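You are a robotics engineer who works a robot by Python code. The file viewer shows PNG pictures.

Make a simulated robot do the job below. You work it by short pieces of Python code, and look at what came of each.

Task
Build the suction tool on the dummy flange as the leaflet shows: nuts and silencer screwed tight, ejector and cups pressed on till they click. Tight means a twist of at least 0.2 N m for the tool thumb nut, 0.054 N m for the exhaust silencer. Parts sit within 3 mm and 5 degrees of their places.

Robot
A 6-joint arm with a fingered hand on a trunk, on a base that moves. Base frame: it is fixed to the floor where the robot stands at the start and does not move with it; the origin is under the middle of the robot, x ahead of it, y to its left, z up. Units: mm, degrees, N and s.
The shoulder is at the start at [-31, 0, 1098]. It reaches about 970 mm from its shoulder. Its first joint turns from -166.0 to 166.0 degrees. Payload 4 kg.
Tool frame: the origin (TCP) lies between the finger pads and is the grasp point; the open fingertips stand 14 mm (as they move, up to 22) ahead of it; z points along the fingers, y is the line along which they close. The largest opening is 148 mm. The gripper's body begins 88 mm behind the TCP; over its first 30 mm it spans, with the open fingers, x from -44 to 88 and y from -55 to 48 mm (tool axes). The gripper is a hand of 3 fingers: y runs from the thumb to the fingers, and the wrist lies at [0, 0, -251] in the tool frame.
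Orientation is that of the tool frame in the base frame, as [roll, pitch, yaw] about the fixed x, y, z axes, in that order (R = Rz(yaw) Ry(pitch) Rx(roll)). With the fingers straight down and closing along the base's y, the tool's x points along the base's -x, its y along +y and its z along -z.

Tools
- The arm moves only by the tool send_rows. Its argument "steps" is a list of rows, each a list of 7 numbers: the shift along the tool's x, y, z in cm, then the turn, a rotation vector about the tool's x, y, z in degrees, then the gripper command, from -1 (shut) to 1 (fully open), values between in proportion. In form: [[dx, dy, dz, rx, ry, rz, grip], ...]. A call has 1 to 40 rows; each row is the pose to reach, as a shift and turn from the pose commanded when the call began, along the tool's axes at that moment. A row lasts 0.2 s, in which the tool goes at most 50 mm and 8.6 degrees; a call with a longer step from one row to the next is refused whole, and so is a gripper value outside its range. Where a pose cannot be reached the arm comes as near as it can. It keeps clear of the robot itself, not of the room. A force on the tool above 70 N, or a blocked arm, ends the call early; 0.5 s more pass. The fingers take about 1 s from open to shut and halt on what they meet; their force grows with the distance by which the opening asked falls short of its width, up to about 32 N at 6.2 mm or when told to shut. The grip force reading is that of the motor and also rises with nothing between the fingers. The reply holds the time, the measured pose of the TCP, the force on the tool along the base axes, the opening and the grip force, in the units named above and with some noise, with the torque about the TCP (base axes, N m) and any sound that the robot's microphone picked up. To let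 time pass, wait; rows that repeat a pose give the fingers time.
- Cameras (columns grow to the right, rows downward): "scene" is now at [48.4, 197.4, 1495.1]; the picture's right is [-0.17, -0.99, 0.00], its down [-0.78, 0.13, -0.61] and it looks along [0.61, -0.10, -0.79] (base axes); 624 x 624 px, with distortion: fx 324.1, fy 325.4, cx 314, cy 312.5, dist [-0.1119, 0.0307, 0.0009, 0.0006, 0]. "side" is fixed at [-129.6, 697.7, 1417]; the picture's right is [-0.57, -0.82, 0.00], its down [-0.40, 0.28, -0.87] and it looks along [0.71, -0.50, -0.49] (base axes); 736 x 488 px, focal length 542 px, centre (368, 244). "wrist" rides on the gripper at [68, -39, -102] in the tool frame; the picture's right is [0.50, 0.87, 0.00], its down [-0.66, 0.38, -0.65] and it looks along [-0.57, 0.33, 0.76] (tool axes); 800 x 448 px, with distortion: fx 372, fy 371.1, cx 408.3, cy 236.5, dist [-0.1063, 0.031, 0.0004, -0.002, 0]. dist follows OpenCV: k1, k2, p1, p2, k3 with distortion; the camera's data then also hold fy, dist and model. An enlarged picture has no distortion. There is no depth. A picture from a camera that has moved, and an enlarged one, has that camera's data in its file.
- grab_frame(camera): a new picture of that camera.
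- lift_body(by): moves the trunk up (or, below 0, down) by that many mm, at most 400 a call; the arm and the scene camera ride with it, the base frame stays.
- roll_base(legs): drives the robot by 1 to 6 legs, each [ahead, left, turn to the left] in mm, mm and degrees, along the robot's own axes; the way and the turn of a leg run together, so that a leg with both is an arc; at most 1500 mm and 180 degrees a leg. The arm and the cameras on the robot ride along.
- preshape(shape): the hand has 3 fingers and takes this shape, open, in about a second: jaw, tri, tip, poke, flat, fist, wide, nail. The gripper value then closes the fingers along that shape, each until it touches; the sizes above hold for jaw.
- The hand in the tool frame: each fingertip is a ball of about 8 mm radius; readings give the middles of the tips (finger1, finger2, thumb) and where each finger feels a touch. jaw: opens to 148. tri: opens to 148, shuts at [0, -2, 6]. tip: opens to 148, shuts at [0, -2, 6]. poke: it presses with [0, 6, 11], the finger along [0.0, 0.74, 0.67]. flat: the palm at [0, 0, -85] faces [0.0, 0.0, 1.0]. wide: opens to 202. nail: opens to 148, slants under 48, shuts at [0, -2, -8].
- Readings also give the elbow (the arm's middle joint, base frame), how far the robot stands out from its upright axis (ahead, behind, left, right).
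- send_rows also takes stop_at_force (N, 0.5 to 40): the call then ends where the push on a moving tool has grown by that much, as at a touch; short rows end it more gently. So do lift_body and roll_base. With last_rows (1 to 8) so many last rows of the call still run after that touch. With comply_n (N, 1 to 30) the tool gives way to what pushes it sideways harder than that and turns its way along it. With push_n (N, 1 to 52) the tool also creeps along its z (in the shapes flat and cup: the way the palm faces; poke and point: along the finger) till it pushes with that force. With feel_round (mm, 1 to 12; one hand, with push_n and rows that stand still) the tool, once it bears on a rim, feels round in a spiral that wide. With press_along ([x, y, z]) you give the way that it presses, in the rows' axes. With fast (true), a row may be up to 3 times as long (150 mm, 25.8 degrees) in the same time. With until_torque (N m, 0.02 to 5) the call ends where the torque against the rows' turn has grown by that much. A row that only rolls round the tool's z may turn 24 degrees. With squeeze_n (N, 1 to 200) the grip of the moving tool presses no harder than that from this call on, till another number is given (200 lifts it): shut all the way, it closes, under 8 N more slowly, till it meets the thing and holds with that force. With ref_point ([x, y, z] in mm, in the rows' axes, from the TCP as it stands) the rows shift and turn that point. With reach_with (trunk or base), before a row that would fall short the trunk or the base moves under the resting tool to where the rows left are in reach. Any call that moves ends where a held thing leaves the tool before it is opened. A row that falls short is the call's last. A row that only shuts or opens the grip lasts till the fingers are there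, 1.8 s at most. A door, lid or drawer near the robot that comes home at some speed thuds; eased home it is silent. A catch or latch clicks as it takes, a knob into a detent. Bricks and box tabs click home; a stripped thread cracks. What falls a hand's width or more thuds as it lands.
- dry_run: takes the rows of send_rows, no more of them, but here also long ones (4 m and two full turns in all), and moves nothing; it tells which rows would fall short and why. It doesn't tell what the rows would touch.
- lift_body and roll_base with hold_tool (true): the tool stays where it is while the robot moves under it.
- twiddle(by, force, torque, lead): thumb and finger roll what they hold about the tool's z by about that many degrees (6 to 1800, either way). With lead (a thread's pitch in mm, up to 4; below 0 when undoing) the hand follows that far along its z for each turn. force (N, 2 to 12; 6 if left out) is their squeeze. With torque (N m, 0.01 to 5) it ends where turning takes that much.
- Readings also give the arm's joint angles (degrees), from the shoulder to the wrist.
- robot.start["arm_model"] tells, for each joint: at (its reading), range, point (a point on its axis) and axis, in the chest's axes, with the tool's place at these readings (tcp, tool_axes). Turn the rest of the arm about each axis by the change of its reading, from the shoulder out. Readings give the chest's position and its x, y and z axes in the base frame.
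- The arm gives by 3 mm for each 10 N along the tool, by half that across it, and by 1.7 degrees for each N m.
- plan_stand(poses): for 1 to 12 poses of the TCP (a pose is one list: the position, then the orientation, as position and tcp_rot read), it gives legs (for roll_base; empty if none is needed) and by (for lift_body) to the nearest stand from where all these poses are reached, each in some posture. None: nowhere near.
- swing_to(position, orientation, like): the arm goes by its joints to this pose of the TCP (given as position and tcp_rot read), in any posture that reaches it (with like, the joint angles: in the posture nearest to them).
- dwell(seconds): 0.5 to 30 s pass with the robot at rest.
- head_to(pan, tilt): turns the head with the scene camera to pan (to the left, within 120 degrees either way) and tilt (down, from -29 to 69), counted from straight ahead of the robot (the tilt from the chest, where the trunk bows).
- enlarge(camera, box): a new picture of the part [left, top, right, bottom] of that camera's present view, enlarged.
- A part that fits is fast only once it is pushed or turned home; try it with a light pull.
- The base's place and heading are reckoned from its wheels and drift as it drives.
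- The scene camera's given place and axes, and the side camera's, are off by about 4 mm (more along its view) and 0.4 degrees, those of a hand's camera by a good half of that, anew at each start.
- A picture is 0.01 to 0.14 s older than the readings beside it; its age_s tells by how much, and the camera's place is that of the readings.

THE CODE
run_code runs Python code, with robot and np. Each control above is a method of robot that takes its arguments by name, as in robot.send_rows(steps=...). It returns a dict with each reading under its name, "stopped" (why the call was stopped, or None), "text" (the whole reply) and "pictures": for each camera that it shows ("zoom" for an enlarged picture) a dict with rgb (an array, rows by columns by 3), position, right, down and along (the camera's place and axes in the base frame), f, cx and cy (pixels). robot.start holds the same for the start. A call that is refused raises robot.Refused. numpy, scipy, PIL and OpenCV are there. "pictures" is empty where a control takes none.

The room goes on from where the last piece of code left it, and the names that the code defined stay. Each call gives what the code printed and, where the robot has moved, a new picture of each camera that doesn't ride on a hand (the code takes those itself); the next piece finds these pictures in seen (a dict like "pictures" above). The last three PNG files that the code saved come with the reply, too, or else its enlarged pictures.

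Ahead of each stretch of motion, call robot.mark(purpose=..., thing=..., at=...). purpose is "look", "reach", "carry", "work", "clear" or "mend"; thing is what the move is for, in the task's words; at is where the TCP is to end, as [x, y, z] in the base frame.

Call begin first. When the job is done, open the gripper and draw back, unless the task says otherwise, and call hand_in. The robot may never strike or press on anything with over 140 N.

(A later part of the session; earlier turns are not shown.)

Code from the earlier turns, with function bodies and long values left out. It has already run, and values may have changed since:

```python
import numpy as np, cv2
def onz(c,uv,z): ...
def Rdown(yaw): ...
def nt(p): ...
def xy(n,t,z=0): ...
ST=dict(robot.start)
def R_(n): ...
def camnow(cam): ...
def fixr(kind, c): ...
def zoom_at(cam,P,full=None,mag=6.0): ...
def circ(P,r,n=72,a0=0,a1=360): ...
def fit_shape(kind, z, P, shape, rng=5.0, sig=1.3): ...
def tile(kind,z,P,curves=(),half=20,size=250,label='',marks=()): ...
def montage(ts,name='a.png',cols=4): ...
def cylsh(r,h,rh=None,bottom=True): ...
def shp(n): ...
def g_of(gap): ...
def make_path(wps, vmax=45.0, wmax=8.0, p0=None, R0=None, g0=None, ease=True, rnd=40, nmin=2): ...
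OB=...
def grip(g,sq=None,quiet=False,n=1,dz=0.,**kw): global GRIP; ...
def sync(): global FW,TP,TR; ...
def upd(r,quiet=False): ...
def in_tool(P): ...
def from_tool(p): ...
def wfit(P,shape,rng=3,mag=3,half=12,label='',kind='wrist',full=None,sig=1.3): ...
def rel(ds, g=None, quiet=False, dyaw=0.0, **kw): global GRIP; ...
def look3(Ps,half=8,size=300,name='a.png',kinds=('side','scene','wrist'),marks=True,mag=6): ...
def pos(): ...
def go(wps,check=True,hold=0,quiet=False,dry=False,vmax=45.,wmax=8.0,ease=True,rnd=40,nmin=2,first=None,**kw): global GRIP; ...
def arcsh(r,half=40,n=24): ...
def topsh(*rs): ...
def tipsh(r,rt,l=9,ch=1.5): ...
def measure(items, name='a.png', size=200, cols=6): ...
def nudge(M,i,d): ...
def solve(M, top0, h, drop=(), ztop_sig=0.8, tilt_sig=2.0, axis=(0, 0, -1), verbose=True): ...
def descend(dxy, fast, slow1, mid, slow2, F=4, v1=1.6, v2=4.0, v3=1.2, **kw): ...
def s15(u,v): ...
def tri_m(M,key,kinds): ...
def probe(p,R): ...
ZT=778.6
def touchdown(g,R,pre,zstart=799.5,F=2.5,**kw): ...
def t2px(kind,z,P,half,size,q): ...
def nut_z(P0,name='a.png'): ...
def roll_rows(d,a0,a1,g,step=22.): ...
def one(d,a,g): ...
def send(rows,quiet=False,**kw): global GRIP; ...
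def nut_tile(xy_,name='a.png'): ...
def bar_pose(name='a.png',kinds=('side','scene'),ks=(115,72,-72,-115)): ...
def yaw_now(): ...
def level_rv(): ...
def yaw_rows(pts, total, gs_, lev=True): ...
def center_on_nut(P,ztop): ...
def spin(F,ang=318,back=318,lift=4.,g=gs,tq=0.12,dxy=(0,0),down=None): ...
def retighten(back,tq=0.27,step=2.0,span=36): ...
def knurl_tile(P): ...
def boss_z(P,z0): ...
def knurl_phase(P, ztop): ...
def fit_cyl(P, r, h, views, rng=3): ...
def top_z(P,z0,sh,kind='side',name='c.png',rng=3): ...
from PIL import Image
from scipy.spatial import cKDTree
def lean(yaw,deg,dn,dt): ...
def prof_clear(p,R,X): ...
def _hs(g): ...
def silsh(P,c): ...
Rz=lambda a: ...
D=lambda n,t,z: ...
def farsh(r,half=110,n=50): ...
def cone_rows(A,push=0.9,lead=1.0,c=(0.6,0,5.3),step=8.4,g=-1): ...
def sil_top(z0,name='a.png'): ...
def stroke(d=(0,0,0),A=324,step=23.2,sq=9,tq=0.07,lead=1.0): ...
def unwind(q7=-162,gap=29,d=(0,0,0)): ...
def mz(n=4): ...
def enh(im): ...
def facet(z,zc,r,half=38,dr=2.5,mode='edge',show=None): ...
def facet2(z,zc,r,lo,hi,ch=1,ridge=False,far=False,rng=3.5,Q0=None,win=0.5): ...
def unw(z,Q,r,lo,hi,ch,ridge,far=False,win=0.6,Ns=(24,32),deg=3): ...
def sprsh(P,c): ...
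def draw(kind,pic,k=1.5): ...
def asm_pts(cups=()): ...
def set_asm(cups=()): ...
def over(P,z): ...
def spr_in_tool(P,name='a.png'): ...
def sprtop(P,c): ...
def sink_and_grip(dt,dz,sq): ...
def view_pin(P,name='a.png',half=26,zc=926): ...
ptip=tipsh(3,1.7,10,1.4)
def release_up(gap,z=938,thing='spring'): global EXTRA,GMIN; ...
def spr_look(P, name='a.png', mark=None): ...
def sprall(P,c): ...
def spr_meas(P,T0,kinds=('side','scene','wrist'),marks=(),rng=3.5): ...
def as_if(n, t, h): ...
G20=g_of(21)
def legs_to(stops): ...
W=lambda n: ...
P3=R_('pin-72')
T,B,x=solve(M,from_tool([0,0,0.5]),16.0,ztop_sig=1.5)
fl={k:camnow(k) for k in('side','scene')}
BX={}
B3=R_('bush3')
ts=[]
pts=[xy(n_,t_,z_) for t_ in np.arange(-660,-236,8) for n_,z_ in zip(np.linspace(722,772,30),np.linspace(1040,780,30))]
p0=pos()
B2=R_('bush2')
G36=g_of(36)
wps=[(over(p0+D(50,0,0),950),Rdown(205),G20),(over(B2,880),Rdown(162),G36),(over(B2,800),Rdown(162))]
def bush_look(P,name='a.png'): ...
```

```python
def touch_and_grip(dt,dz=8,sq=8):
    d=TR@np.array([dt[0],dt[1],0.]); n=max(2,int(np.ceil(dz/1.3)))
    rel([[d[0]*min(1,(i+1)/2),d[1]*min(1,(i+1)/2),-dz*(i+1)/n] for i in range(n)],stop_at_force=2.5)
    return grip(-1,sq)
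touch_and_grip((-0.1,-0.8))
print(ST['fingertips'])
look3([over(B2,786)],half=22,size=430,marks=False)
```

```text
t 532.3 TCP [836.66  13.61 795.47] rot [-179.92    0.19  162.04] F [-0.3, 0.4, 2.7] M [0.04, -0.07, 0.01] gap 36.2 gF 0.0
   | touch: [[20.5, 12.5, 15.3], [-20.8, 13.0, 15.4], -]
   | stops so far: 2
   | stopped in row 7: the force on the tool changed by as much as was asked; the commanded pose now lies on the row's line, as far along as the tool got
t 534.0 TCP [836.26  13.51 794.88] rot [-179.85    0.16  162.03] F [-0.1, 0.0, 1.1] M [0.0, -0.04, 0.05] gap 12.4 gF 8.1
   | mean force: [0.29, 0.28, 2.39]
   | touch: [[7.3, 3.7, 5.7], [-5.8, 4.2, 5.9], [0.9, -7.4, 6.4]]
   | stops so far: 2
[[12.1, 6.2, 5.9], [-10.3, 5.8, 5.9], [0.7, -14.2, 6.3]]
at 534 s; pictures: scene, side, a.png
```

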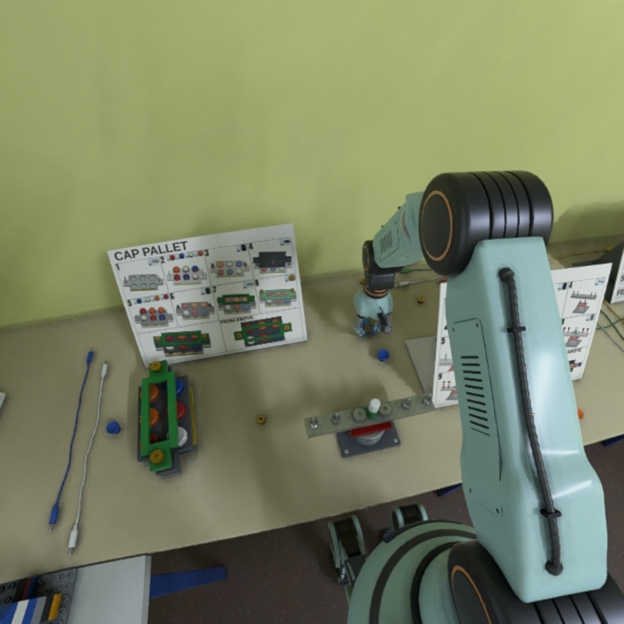

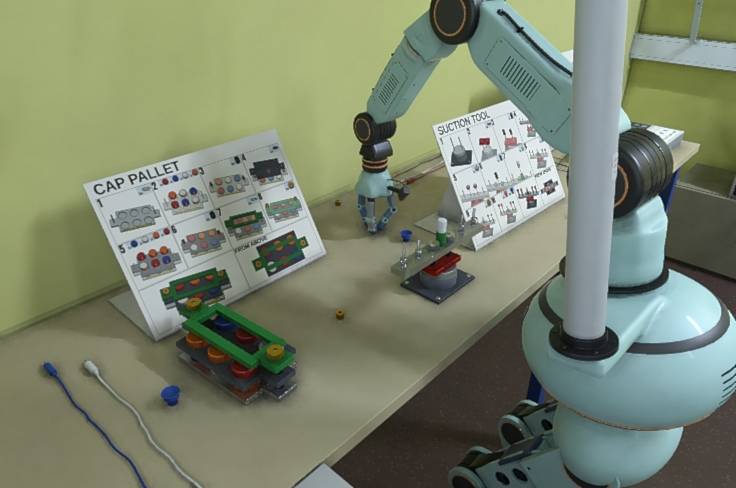

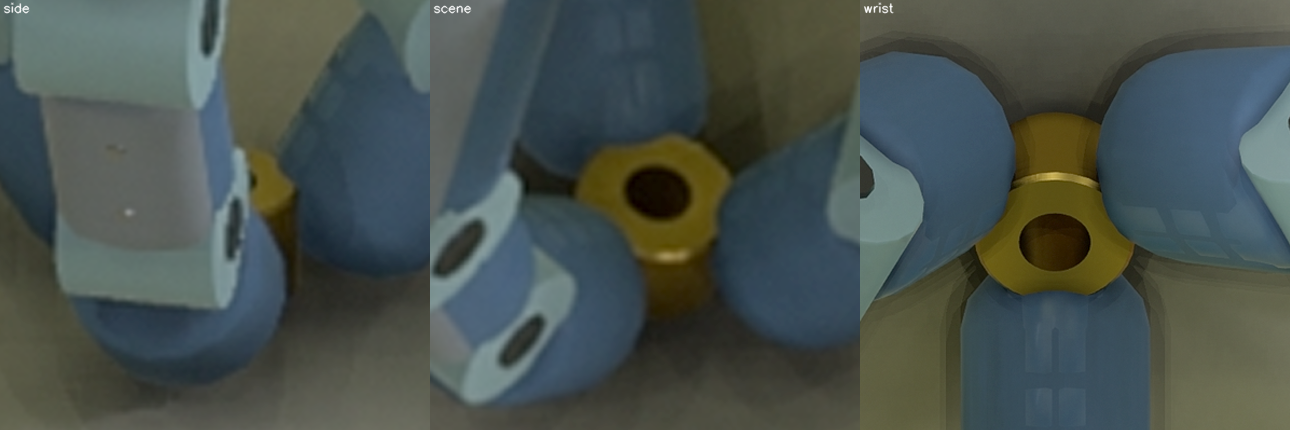

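```python
robot.mark(purpose='carry',thing='brass bush',at=[float(P3[0]),float(P3[1]),905.])
BOX=[340,150,480,228]
def zw(): return robot.enlarge(camera='wrist',box=BOX)['pictures']['zoom']['rgb']
i0=zw(); rel([[0,0,3],[0,0,10]]); i1=zw(); r=robot.dwell(seconds=1.5); upd(r); i2=zw()
Image.fromarray(np.clip(np.hstack([i[:,200:600] for i in(i0,i1,i2)])*1.6,0,255).astype(np.uint8)).save('a.png'); print(ST['fingertips'])
```

```text
t 534.9 TCP [835.39  12.97 803.22] rot [-179.98    0.2   162.08] F [0.2, 0.5, 0.0] M [0.01, 0.0, 0.0] gap 12.4 gF 7.9
   | touch: [[7.4, 4.1, 6.4], [-6.0, 4.5, 5.8], [1.5, -8.1, 5.6]]
   | stops so far: 2
t 536.4 TCP [835.5   13.06 803.33] rot [-179.98    0.2   162.08] F [0.6, 0.0, 0.1] M [-0.02, -0.02, -0.01] gap 12.4 gF 8.5
   | mean force: [0.15, -0.06, -0.32]
   | touch: [[6.7, 3.6, 5.5], [-6.1, 2.5, 5.5], [1.6, -8.7, 5.8]]
   | stops so far: 2
[[12.1, 6.2, 5.9], [-10.3, 5.8, 5.9], [0.7, -14.2, 6.3]]
at 536 s; pictures: scene, side, a.png
```

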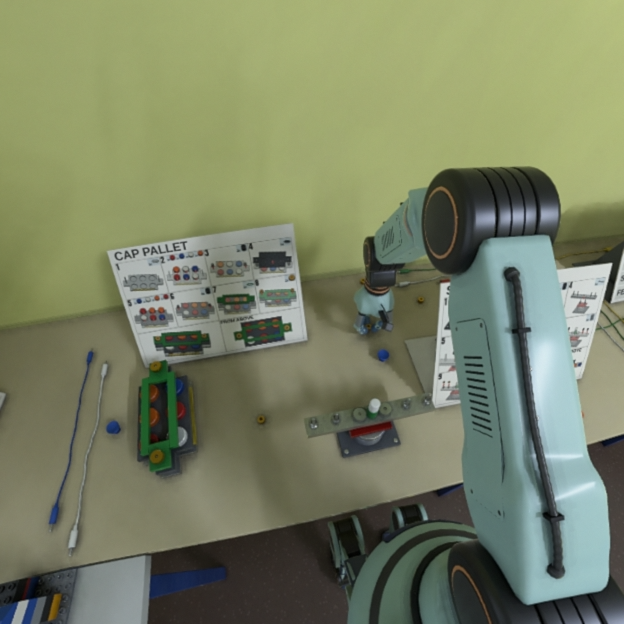

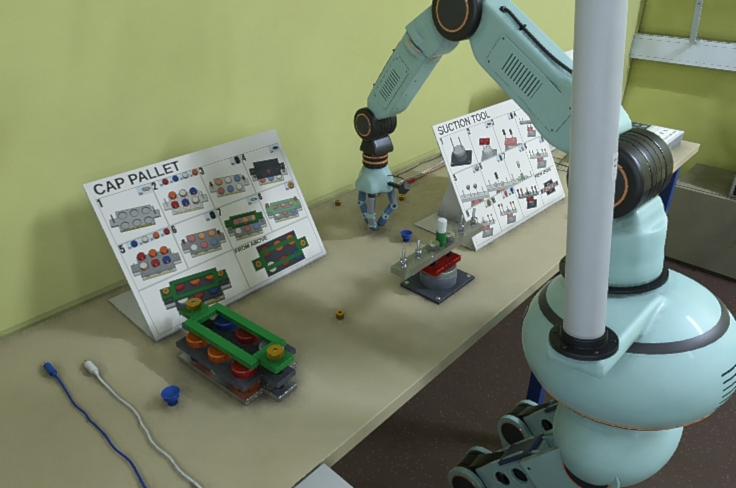

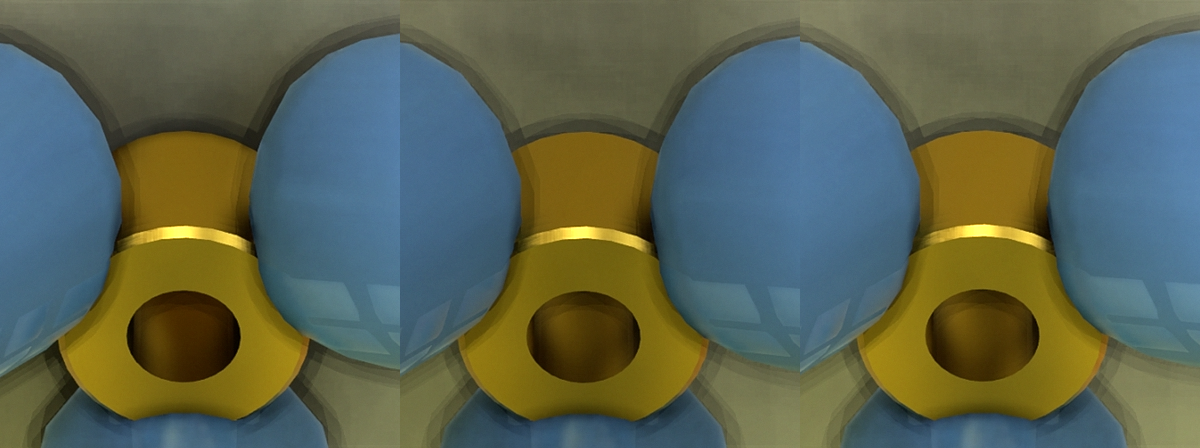

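```python
def hole(im):
    g=im[:,:,0].astype(float)+im[:,:,1]; sub=g[270:400,310:460]; th=(np.percentile(sub,15)+np.percentile(sub,80))/2
    ys=np.arange(270,400); col=cv2.GaussianBlur(g,(0,0),1)[270:400,370:400].mean(1); gr=np.gradient(col)
    def pk(s):
        i=np.argmax(s*gr); w=np.clip(s*gr[i-3:i+4],0,None)**2; return (w*ys[i-3:i+4]).sum()/w.sum()
    return round(pk(-1),2),round(pk(1),2)
i3=zw(); r=robot.dwell(seconds=2); upd(r); i4=zw()
print([hole(i) for i in(i0,i1,i2,i3,i4)]); print(ST['fingertips'])
Image.fromarray(np.clip(np.hstack([i[:,200:600] for i in(i1,i3,i4)])*1.6,0,255).astype(np.uint8)).save('a.png')
```

```text
t 538.4 TCP [835.5   13.06 803.33] rot [-179.98    0.2   162.08] F [0.1, -0.4, -0.3] M [-0.01, 0.02, -0.01] gap 12.3 gF 8.3
   | mean force: [-0.11, 0.15, -0.08]
   | touch: [[8.2, 2.8, 5.7], [-5.2, 3.1, 6.1], [0.5, -9.4, 6.0]]
   | stops so far: 2
[(np.float64(290.59), np.float64(381.22)), (np.float64(291.07), np.float64(381.88)), (np.float64(289.22), np.float64(380.41)), (np.float64(289.24), np.float64(380.41)), (np.float64(286.21), np.float64(378.16))]
[[12.0, 6.0, 5.4], [-10.1, 5.9, 4.6], [0.7, -14.2, 6.3]]
at 538 s; pictures: scene, side, a.png
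```

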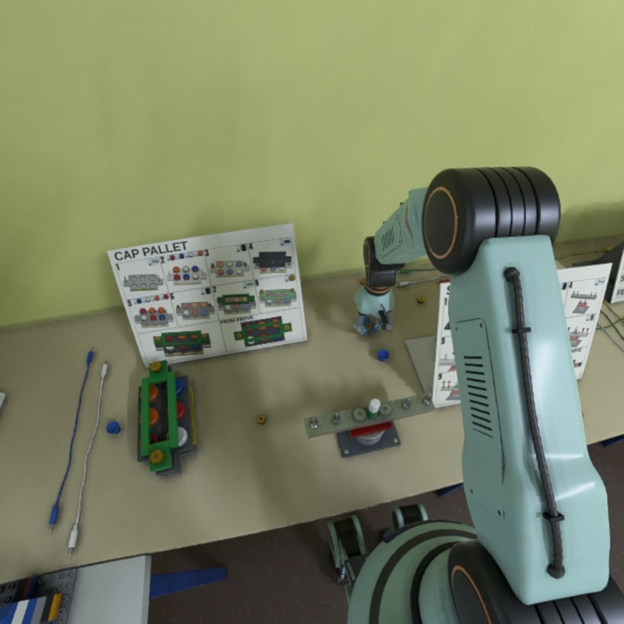

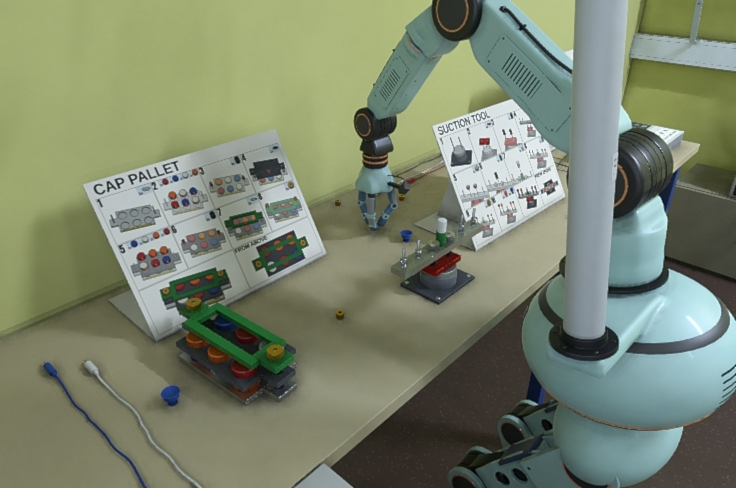

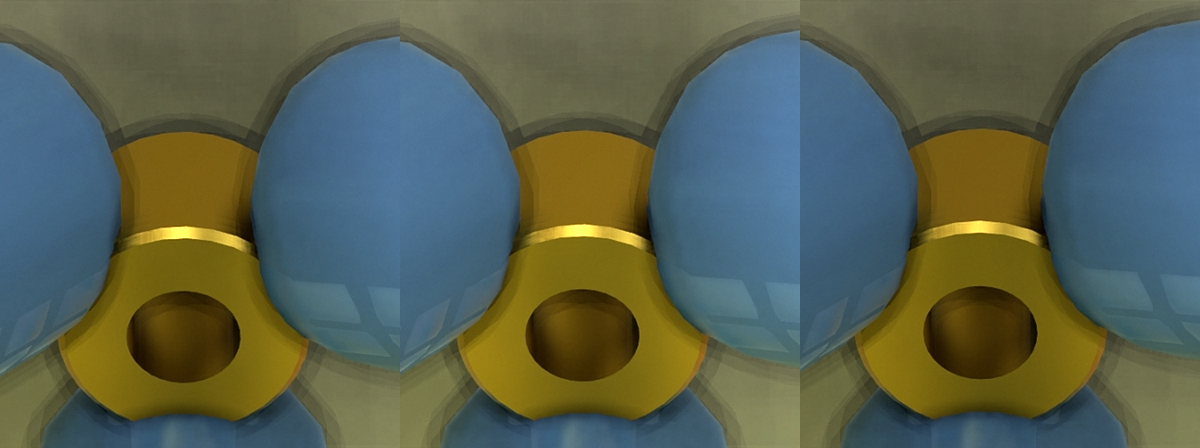

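```python
EXTRA=[(np.array([0,0,11.]),9)]; GMIN=g_of(13); p0=pos()
go([(over(p0+D(-15,0,0),880),Rdown(175)),(over(P3+D(70,0,0),955),Rdown(212)),(over(P3+D(12,0,0),953),Rdown(221)),(over(P3,947),Rdown(222))],rnd=50,squeeze_n=3.5)
print(hole(zw()))
bring=topsh(3.5)
def bush_meas(P,T0,kinds=('side','scene','wrist'),rng=3.5,marks=()):
    B0=T0-[0,0,10.8]; it=[(k,'top',T0,bring,rng,10) for k in kinds]
    for k in kinds: it.append((k,'bot',B0,arcsh(7.8,24),rng,10))
    it.append(('wrist','pin',over(P,911),ptip,4,9))
    for n in marks: it.append(('wrist',n,R_(n),shp(n),5,18))
    M=measure(it,size=260,cols=4)
    for m in M: print(m['kind'],m['key'],(m['Q']-m['P']).round(2),round(m['sc'],2))
    return M
T0=from_tool([0.5,0,6]); M=bush_meas(P3,T0)
view_pin(P3,name='b.png')
```

```text
rows 10 ik err 0.0 q end [   5.   -3.    0.  141.    1.   33. -128.] {'sucleaf': (36.4, 'hand18', 3), 'asm': (16.2, 'hand20', 9), 'strut': (40.8, 'hand10', 3)}
t 540.9 TCP [585.59 -25.07 948.43] rot [ 179.66    0.33 -137.95] F [0.8, -0.7, 0.4] M [0.0, 0.0, 0.0] gap 10.8 gF 4.0
   | touch: [[6.3, 4.0, 6.2], [-7.0, 4.4, 6.4], [1.3, -8.6, 7.0]]
   | stops so far: 2
(np.float64(289.9), np.float64(304.27))
side top [ 2.25 -2.7   0.  ] 1.07
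scene top [ 0.88 -1.46  0.  ] 0.82
wrist top [-1.55 -2.58  0.  ] 0.5
side bot [-0.06 -2.51  0.  ] 2.09
scene bot [ 1.38 -0.7   0.  ] 1.36
wrist bot [1.35 0.76 0.  ] 0.85
wrist pin [-0.49 -1.53  0.  ] 0.44
at 541 s; pictures: scene, side, a.png, b.png
```

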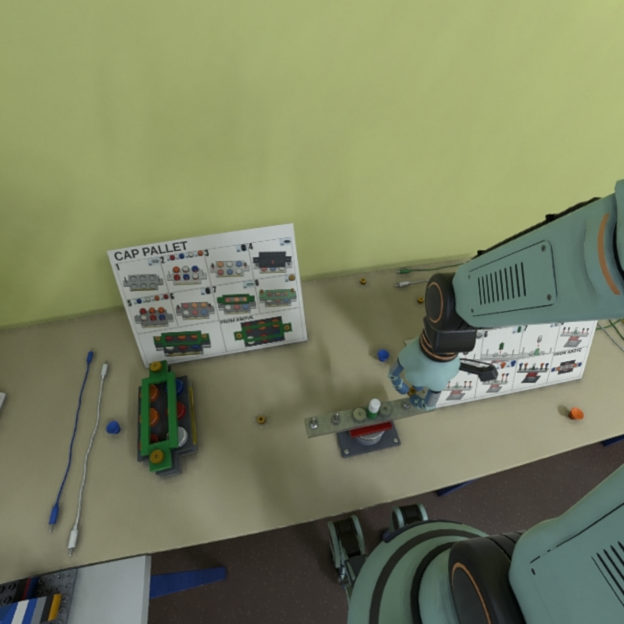

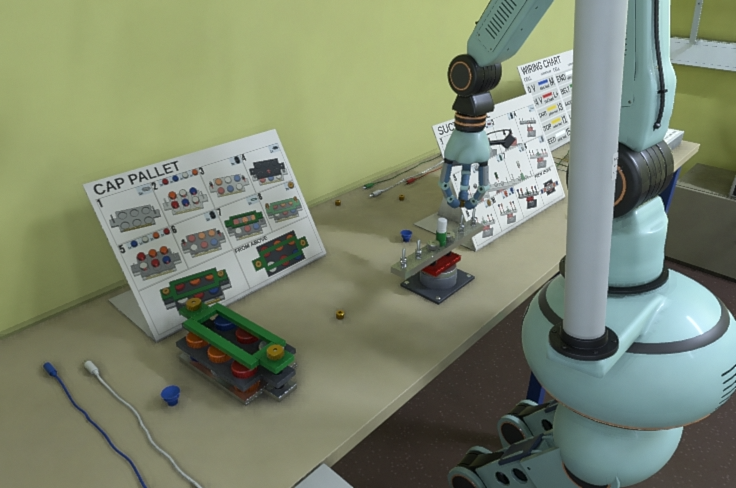

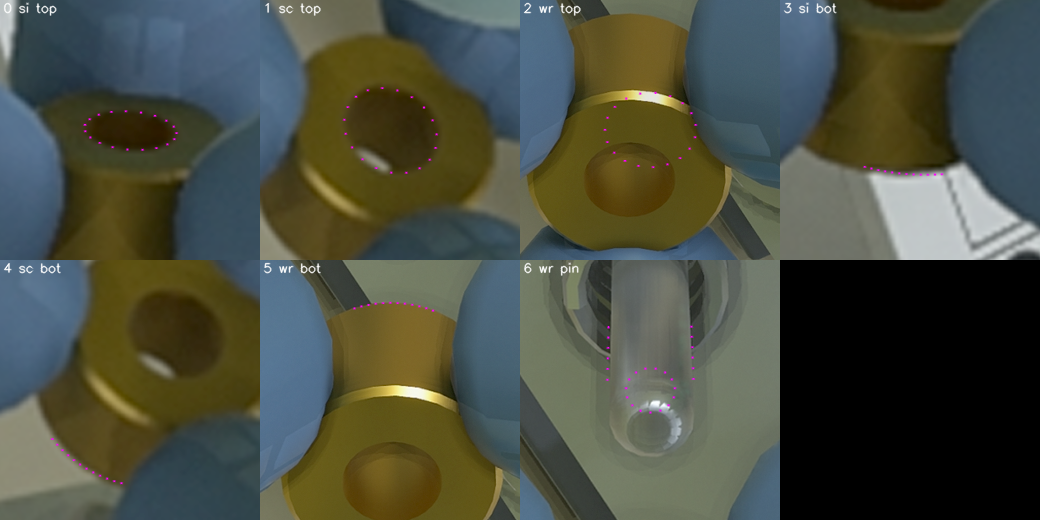

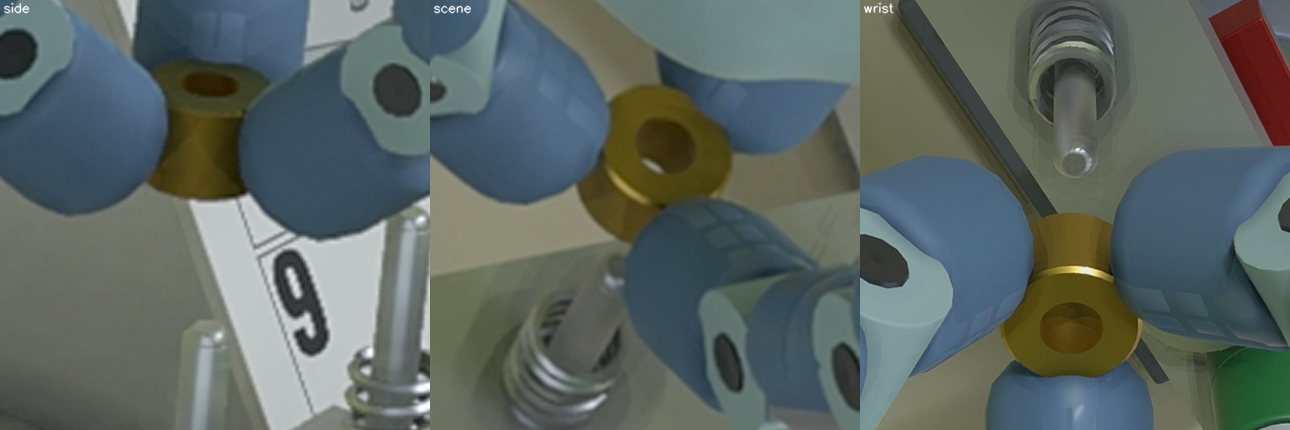

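```python
def remeasure(M,items,fix,name='a.png',rng=0.7):
    # fix: {index:(dx,dy) in tile px}; refits close to the nudged place
    ts=[]
    for i,(m,it) in enumerate(zip(M,items)):
        if i in fix:
            nudge(M,i,fix[i]); c=fixr(m['kind'],m['z']); Q=onz(c,m['u'],m['P'][2])
            z=m.get('zz'); 
            if z is not None: m['u'],Q,m['sc']=fit_shape(m['kind'],z,Q,it,rng=rng,sig=1.5)
            m['Q']=Q
nudge(M,2,(-21,50)); nudge(M,6,(1,38))
T,B,x=solve(M,T0,10.8,ztop_sig=1.5,tilt_sig=2); print('top off',(T-P3)[:2],'bottom off',(B-P3)[:2],'B z',B[2],'T-pos',T-pos())
T_,B_,x=solve(M,T0,10.8,drop=(3,4,5),ztop_sig=1.5,tilt_sig=2); print('top off',(T_-P3)[:2])
```

```text
shot [-0.2  -0.49 -1.5 ] top [585.8  -26.41 943.45] +- [0.16 0.16 0.19] tilt [ 0.09 -0.32] +- [1.29 1.61] bottom [585.82 -26.47 932.65] 
 res [ 0.3  0.3 -0.7 -1.1  0.3 -1.3 -4.6 -2.7  2.6  1.   0.4  0.7 -0.5  0.3]
top off [1.05 1.81] bottom off [1.06 1.75] B z 932.6522314487356 T-pos [-0.19 -0.47 -5.01]
shot [-0.22 -0.51 -1.49] top [585.77 -26.38 943.54] +- [0.18 0.17 0.19] tilt [0. 0.] +- [2. 2.] bottom [585.77 -26.38 932.74] 
 res [ 0.4 -0.1 -0.7 -1.1  0.5 -0.7 -0.5  0.5]
top off [1.02 1.83]
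at 541 s; pictures: none, as the robot has not moved
```

```python
descend((-1.05,-1.8),18,27,39,43.5,F=2.0,v1=1.8,v2=4,v3=2.2)
view_pin(P3,zc=898,half=30)
```

```text
t 544.7 TCP [584.58 -28.73 906.41] rot [ 179.62    0.12 -137.88] F [0.4, 0.1, 1.0] M [-0.01, -0.04, 0.04] gap 11.7 gF 3.0
   | touch: [[7.8, 4.6, 6.0], [-7.0, 3.9, 6.6], [0.2, -8.2, 6.5]]
   | stops so far: 2
   | stopped in row 15: the force on the tool changed by as much as was asked; the commanded pose now lies on the row's line, as far along as the tool got
went down 41.5 of 43.5
at 545 s; pictures: scene, side, a.png
```

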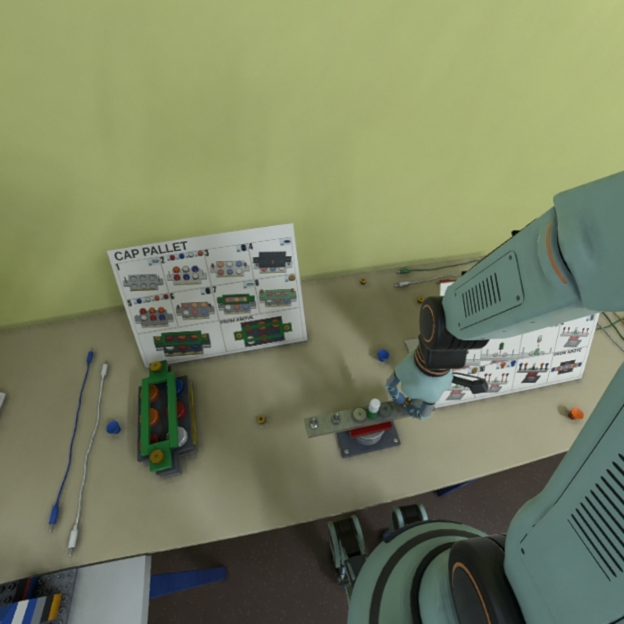

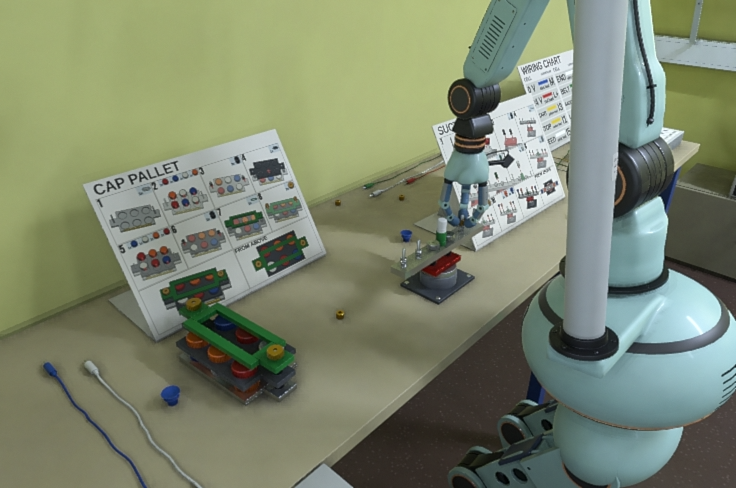

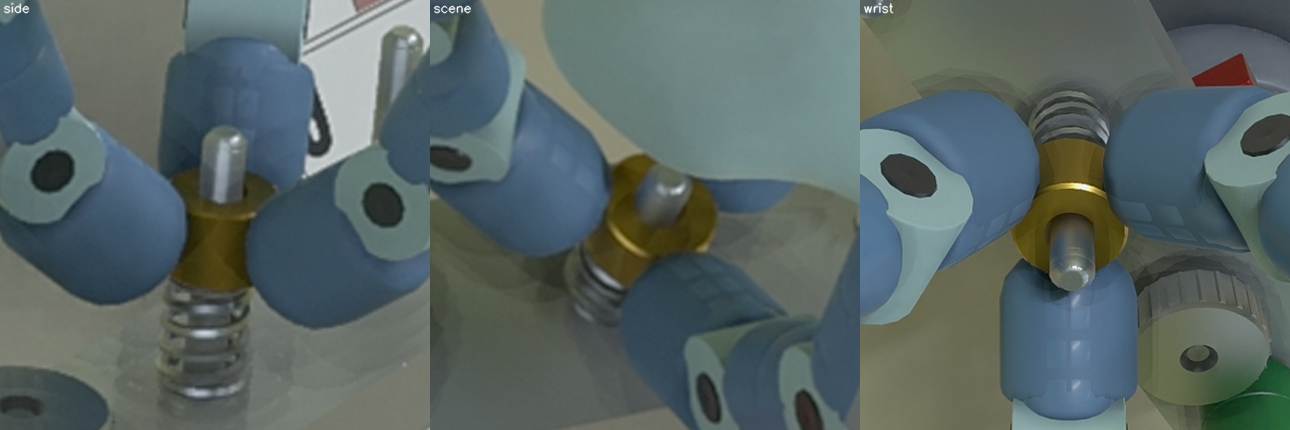

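```python
p0=pos(); EXTRA=[]; GMIN=-1; B4=R_('bush4'); G24=g_of(25)
robot.mark(purpose='clear',thing='brass bush',at=[float(p0[0]),float(p0[1]),940.])
go([(over(p0,936),None,G24)],first=G24,check=False,vmax=20,ease=False,quiet=True)
robot.mark(purpose='reach',thing='brass bush',at=[float(B4[0]),float(B4[1]),794.])
wps=[(over(p0+D(60,5,0),950),Rdown(205),G24),(xy(850,-165,915),Rdown(160),G36),(over(B4,860),Rdown(150)),(over(B4,800),Rdown(150))]
go(wps,rnd=70)
a,b=bush_look(B4)
look3([over(P3,893)],half=30,size=450,kinds=('side',),marks=False,name='c.png')
```

```text
rows 16 ik err 0.0 q end [ 19.  57.   0.  61.   3.  54. -70.] {'sucleaf': (33.4, 'hand10', 4), 'asm': (9.9, 'hand0', 0), 'strut': (34.8, 'hand10', 5)}
t 549.9 TCP [ 941.31 -154.29  800.21] rot [179.91  -0.04 149.81] F [-0.2, -0.3, -0.6] M [0.04, 0.04, 0.03] gap 35.0 gF 0.0
   | stops so far: 2
bush seen off [ 1.21 -1.65] sc 0.8 in tool [-0.36  0.46 10.79] by reading [ 1.53  1.22 11.14]
at 550 s; pictures: scene, side, a.png, c.png
```

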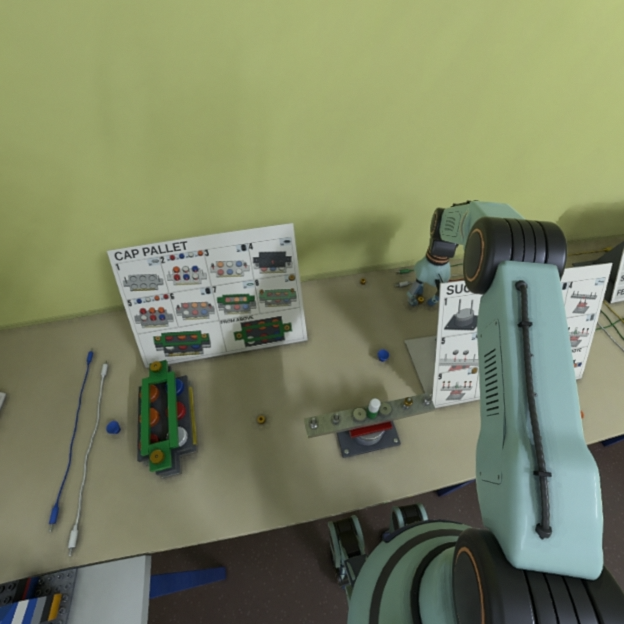

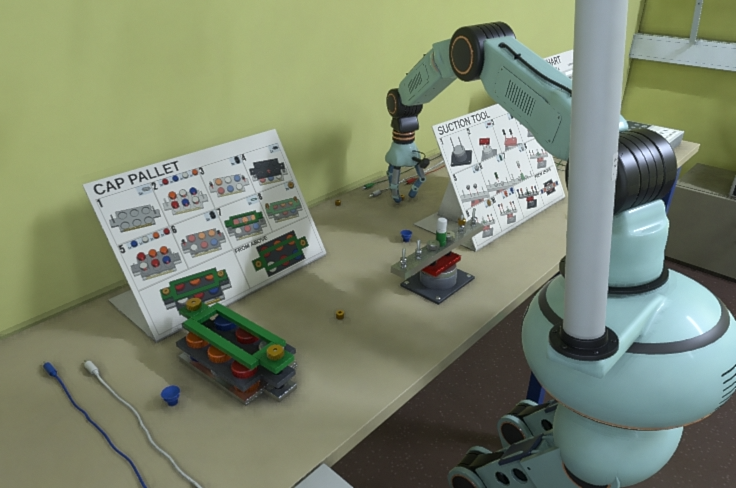

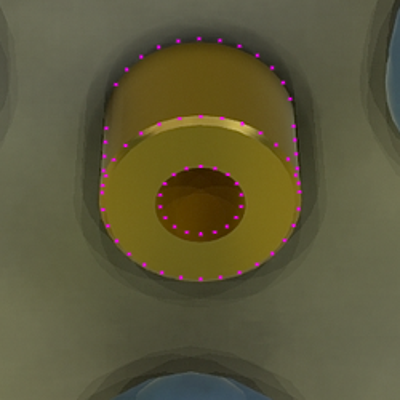

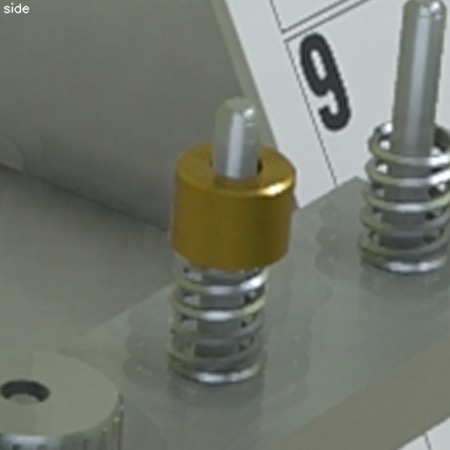

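```python
touch_and_grip((0.4,0.6),dz=9,sq=4)
print(ST['fingertips']); i0=zw(); print(hole(i0))
Image.fromarray(np.clip(i0[:,200:600]*1.6,0,255).astype(np.uint8)).save('a.png')
P4=R_('pin-116'); EXTRA=[(np.array([0,0,11.]),9)]; GMIN=g_of(13); p0=pos()
wps=[(over(p0,850),Rdown(150)),(xy(850,-165,915),Rdown(160)),(xy(630,-150,958),Rdown(205)),(over(P4+D(8,5,0),955),Rdown(221)),(over(P4,946),Rdown(222))]
go(wps,rnd=70,dry=True)
```

```text
t 551.6 TCP [ 941.26 -153.63  794.74] rot [-180.      0.04  149.71] F [1.0, -0.3, 0.0] M [0.03, -0.02, -0.01] gap 35.4 gF 0.0
   | touch: [-, [-22.0, 12.4, 14.5], -]
   | stops so far: 2
   | stopped in row 6: the force on the tool changed by as much as was asked; the commanded pose now lies on the row's line, as far along as the tool got
t 553.1 TCP [ 941.19 -153.64  794.49] rot [-179.97    0.    149.71] F [0.1, 0.7, 0.5] M [0.02, 0.0, 0.0] gap 12.4 gF 3.7
   | mean force: [0.25, -0.01, 1.05]
   | touch: [[6.6, 4.2, 5.1], [-6.9, 3.5, 6.6], [0.0, -7.9, 6.1]]
   | stops so far: 2
[[12.0, 6.6, 6.5], [-11.2, 7.0, 5.2], [0.0, -13.1, 5.4]]
(np.float64(290.03), np.float64(380.31))
rows 16 ik err 0.0 q end [  14.   -1.    0.  140.    4.   33. -139.] {'sucleaf': (30.2, 'hand11', 9), 'asm': (15.2, 'hand20', 15), 'strut': (35.7, 'hand10', 8)}
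every row is in reach
at 553 s; pictures: scene, side, a.png
```

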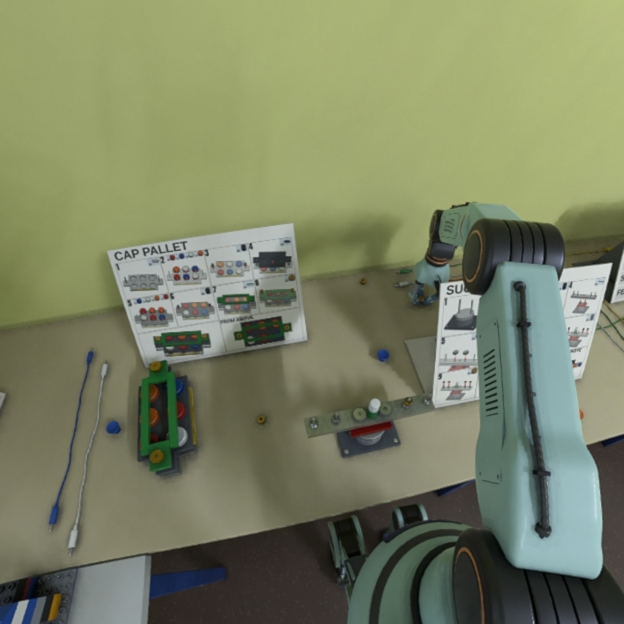

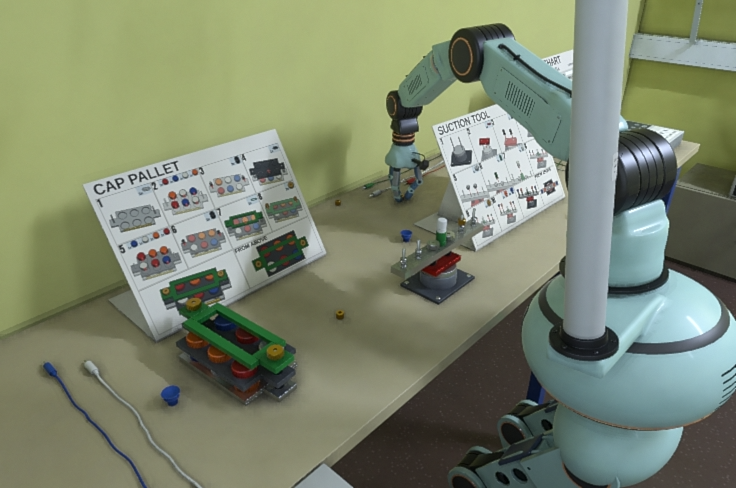

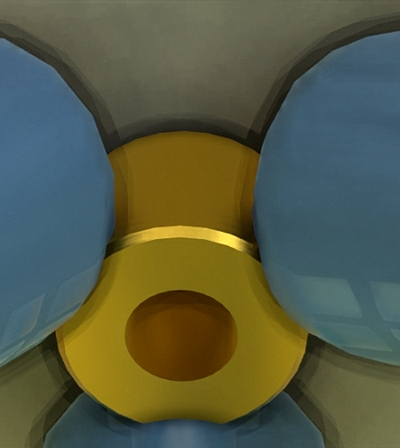

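```python
robot.mark(purpose='carry',thing='brass bush',at=[float(P4[0]),float(P4[1]),905.])
go(wps,rnd=70)
def ptip2(P,c):
    d=np.array(c['position'])-P; a=np.degrees(np.arctan2(d[1],d[0]))
    return tipsh(3,1.55,7,2.0)(P,c)+[circ(P-[0,0,1.9],2.95,30,a+95,a+265)]
def btop(P,c):
    d=np.array(c['position'])-P; a=np.degrees(np.arctan2(d[1],d[0]))
    return [circ(P,3.5,50),circ(P,7.3,14,a-25,a+25)]
def bush_meas(P,T0,kinds=('side','scene'),rng=3.5,marks=()):
    it=[(k,'top',T0,bring,rng,10) for k in kinds]+[('wrist','top',T0,btop,1.5,10),('wrist','pin',over(P,911),ptip2,3,9)]
    for n in marks: it.append(('wrist',n,R_(n),shp(n),5,18))
    M=measure(it,size=260,cols=4)
    for m in M: print(m['kind'],m['key'],(m['Q']-m['P']).round(2),round(m['sc'],2))
    return M
T0=from_tool([-0.5,0,6]); M=bush_meas(P4,T0)
T,B,x=solve(M,T0,10.8,ztop_sig=1.5); print('top off',(T-P4)[:2],'B z',B[2],'T-pos',T-pos())
view_pin(P4,name='b.png')
```

```text
rows 16 ik err 0.0 q end [  14.   -1.    0.  140.    4.   33. -139.] {'sucleaf': (30.2, 'hand11', 9), 'asm': (15.2, 'hand20', 15), 'strut': (35.7, 'hand10', 8)}
t 556.8 TCP [593.17 -70.13 946.21] rot [ 179.88   -0.06 -137.97] F [0.0, -0.6, 0.2] M [-0.01, -0.03, 0.01] gap 12.5 gF 4.1
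   | touch: [[6.4, 3.6, 6.2], [-7.9, 2.9, 5.8], [0.2, -7.7, 5.3]]
   | stops so far: 2
side top [ 4.59 -4.87 -0.  ] 1.08
scene top [ 2.3  -2.41  0.  ] 0.93
wrist top [1.04 0.44 0.  ] 0.6
wrist pin [-2.83 -2.3   0.  ] 0.39
shot [ 1.45  0.49 -0.65] top [595.07 -71.34 942.27] +- [0.3  0.26 0.28] tilt [-0.  0.] +- [2. 2.] bottom [595.07 -71.34 931.47] 
 res [-0.1 -0.3 -0.5 -1.4  1.7 -4.1 -4.  14.2]
top off [0.72 0.17] B z 931.4700380494427 T-pos [ 1.09 -0.67 -4.24]
at 557 s; pictures: scene, side, a.png, b.png
```

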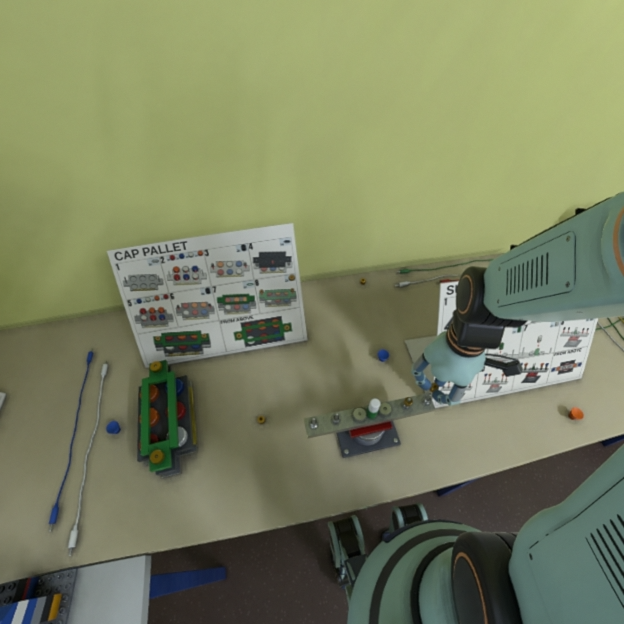

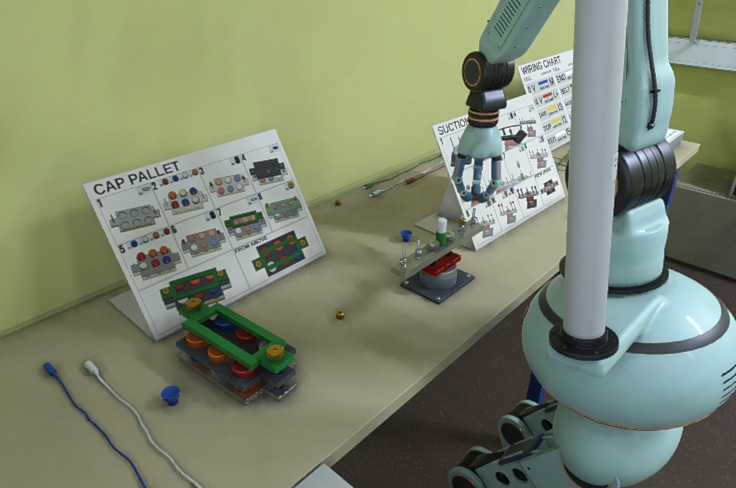

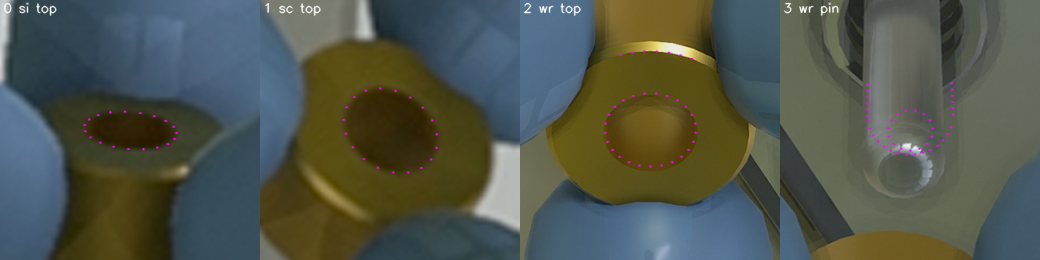

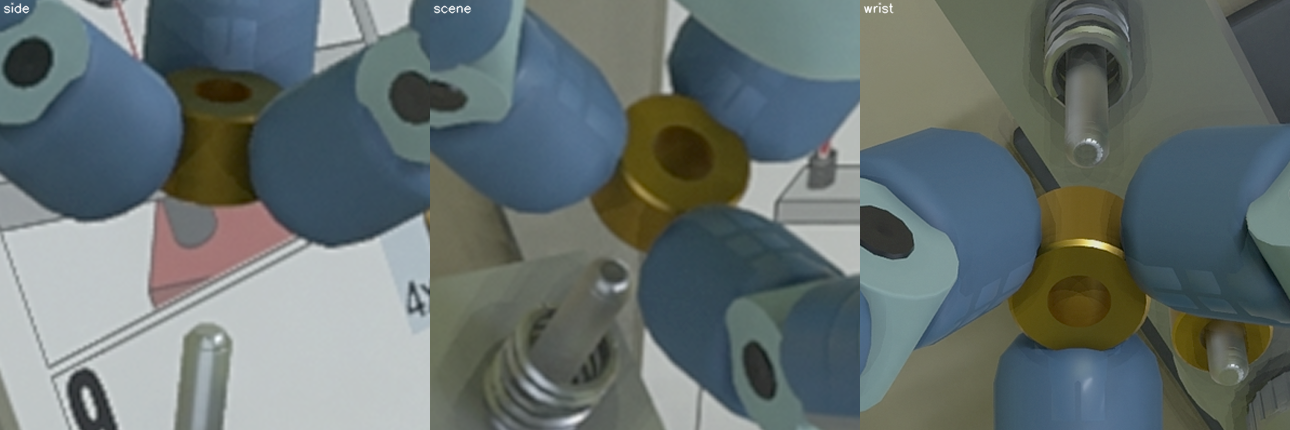

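```python
nudge(M,3,(-6,42)); nudge(M,2,(0,2))
T,B,x=solve(M,T0,10.8,ztop_sig=1.5); off=(T-P4)[:2]; print('top off',off,'B z',B[2],'T-pos',T-pos())
assert np.linalg.norm(off)<3
h=B[2]-911
descend(-off,h-3.5,h+5.5,h+17,h+21,F=2.0,v1=1.8,v2=4,v3=2.0)
view_pin(P4,zc=898,half=30)
```

```text
shot [ 1.15 -0.36 -0.62] top [595.12 -71.43 942.16] +- [0.22 0.17 0.19] tilt [0. 0.] +- [2. 2.] bottom [595.12 -71.43 931.36] 
 res [-0.   0.  -0.2 -1.4  0.9 -0.7 -1.5  0.6]
top off [0.77 0.08] B z 931.3636375853192 T-pos [ 1.14 -0.76 -4.34]
t 560.0 TCP [593.09 -71.07 906.17] rot [ 179.98   -0.04 -138.03] F [-0.2, 0.0, 1.6] M [0.01, 0.03, 0.03] gap 12.8 gF 3.3
   | touch: [[6.7, 3.1, 6.2], [-7.3, 4.5, 5.9], [0.6, -8.1, 6.0]]
   | stops so far: 2
went down 40.2 of 41.363637585319225
at 560 s; pictures: scene, side, a.png
```

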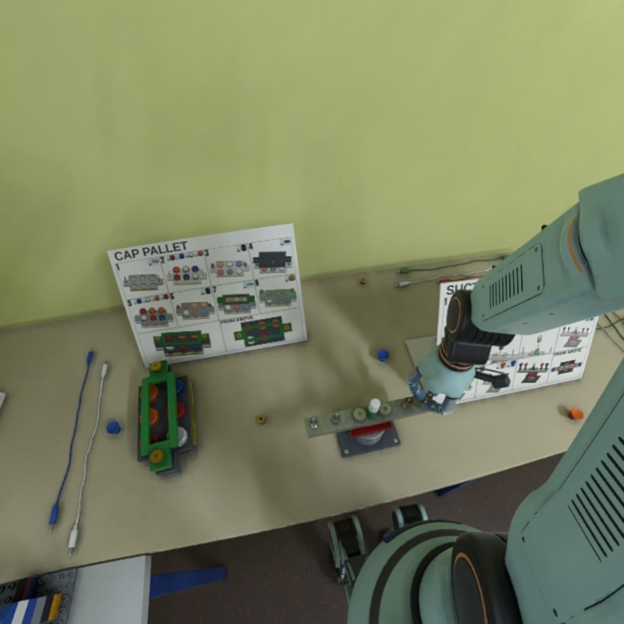

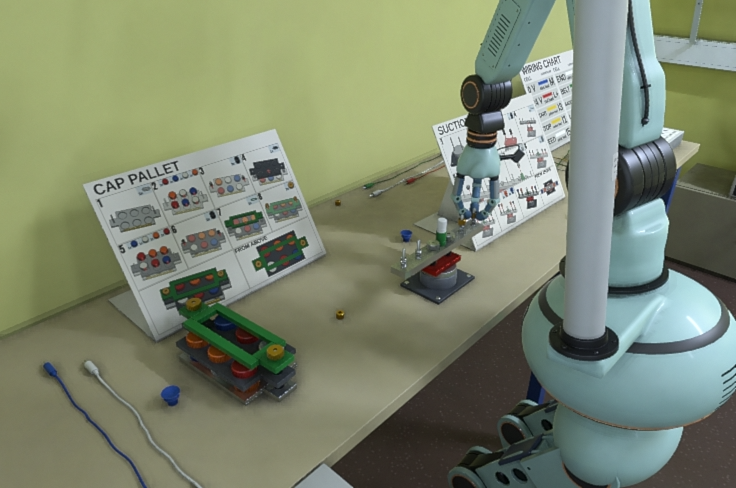

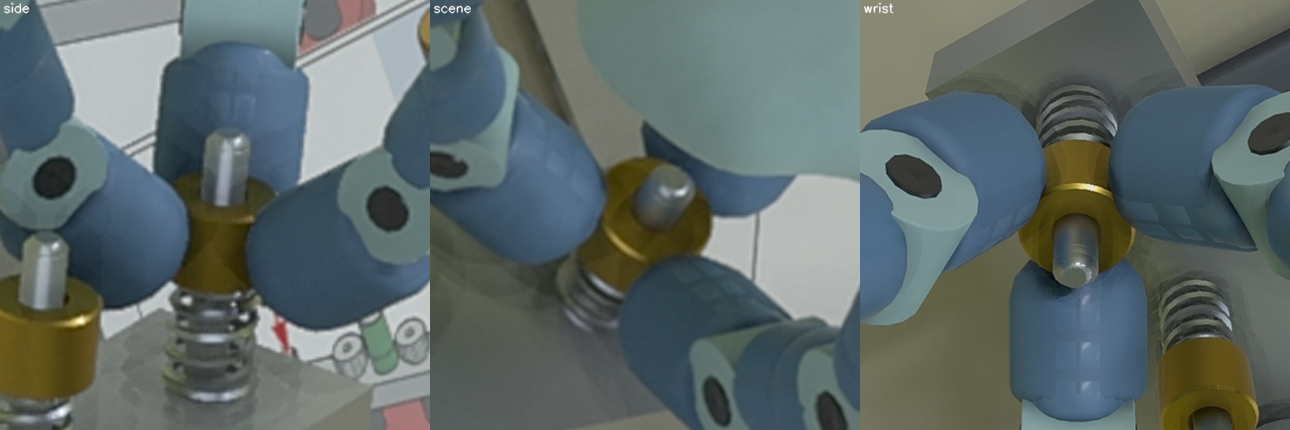

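```python
p0=pos(); EXTRA=[]; GMIN=-1; B3=R_('bush3'); B3[:2]=(B3[:2]+BX['bush3'][:2])/2
robot.mark(purpose='clear',thing='brass bush',at=[float(p0[0]),float(p0[1]),940.])
go([(over(p0,936),None,G24)],first=G24,check=False,vmax=20,ease=False,quiet=True)
RL=lean(101.2,9,-1,0); G30=g_of(30)
PL=over(B3,797.5)-RL@[0,0,6]       # tips' plane about 5 mm above touching
robot.mark(purpose='reach',thing='brass bush',at=[float(v) for v in PL-[0,0,5]])
wps=[(over(p0+D(40,50,0),955),Rdown(200),G24),(xy(790,-130,920),lean(135,4,-1,0),G30),(PL+D(-60,8,50),RL),(PL+D(-8,0,18),RL),(PL,RL)]
path=make_path(wps,vmax=42,rnd=50)
print([round(1036.5-max(nt(p+R@np.array([x,48,z]))[0] for x in(-44,44) for z in(-88,-136)),1) for p,R,g in path[-6:]])
go(wps,rnd=50,vmax=42,dry=True)
```

```text
[np.float64(121.7), np.float64(92.9), np.float64(64.4), np.float64(31.5), np.float64(13.0), np.float64(8.4)]
rows 19 ik err 0.0 q end [ 5. 62.  0. 48.  2. 52. -8.] {'sucleaf': (53.0, 'hand10', 7), 'asm': (14.3, 'hand8', 0), 'wall': (12.3, 'hand12', 18)}
every row is in reach
at 562 s; pictures: scene, side
```

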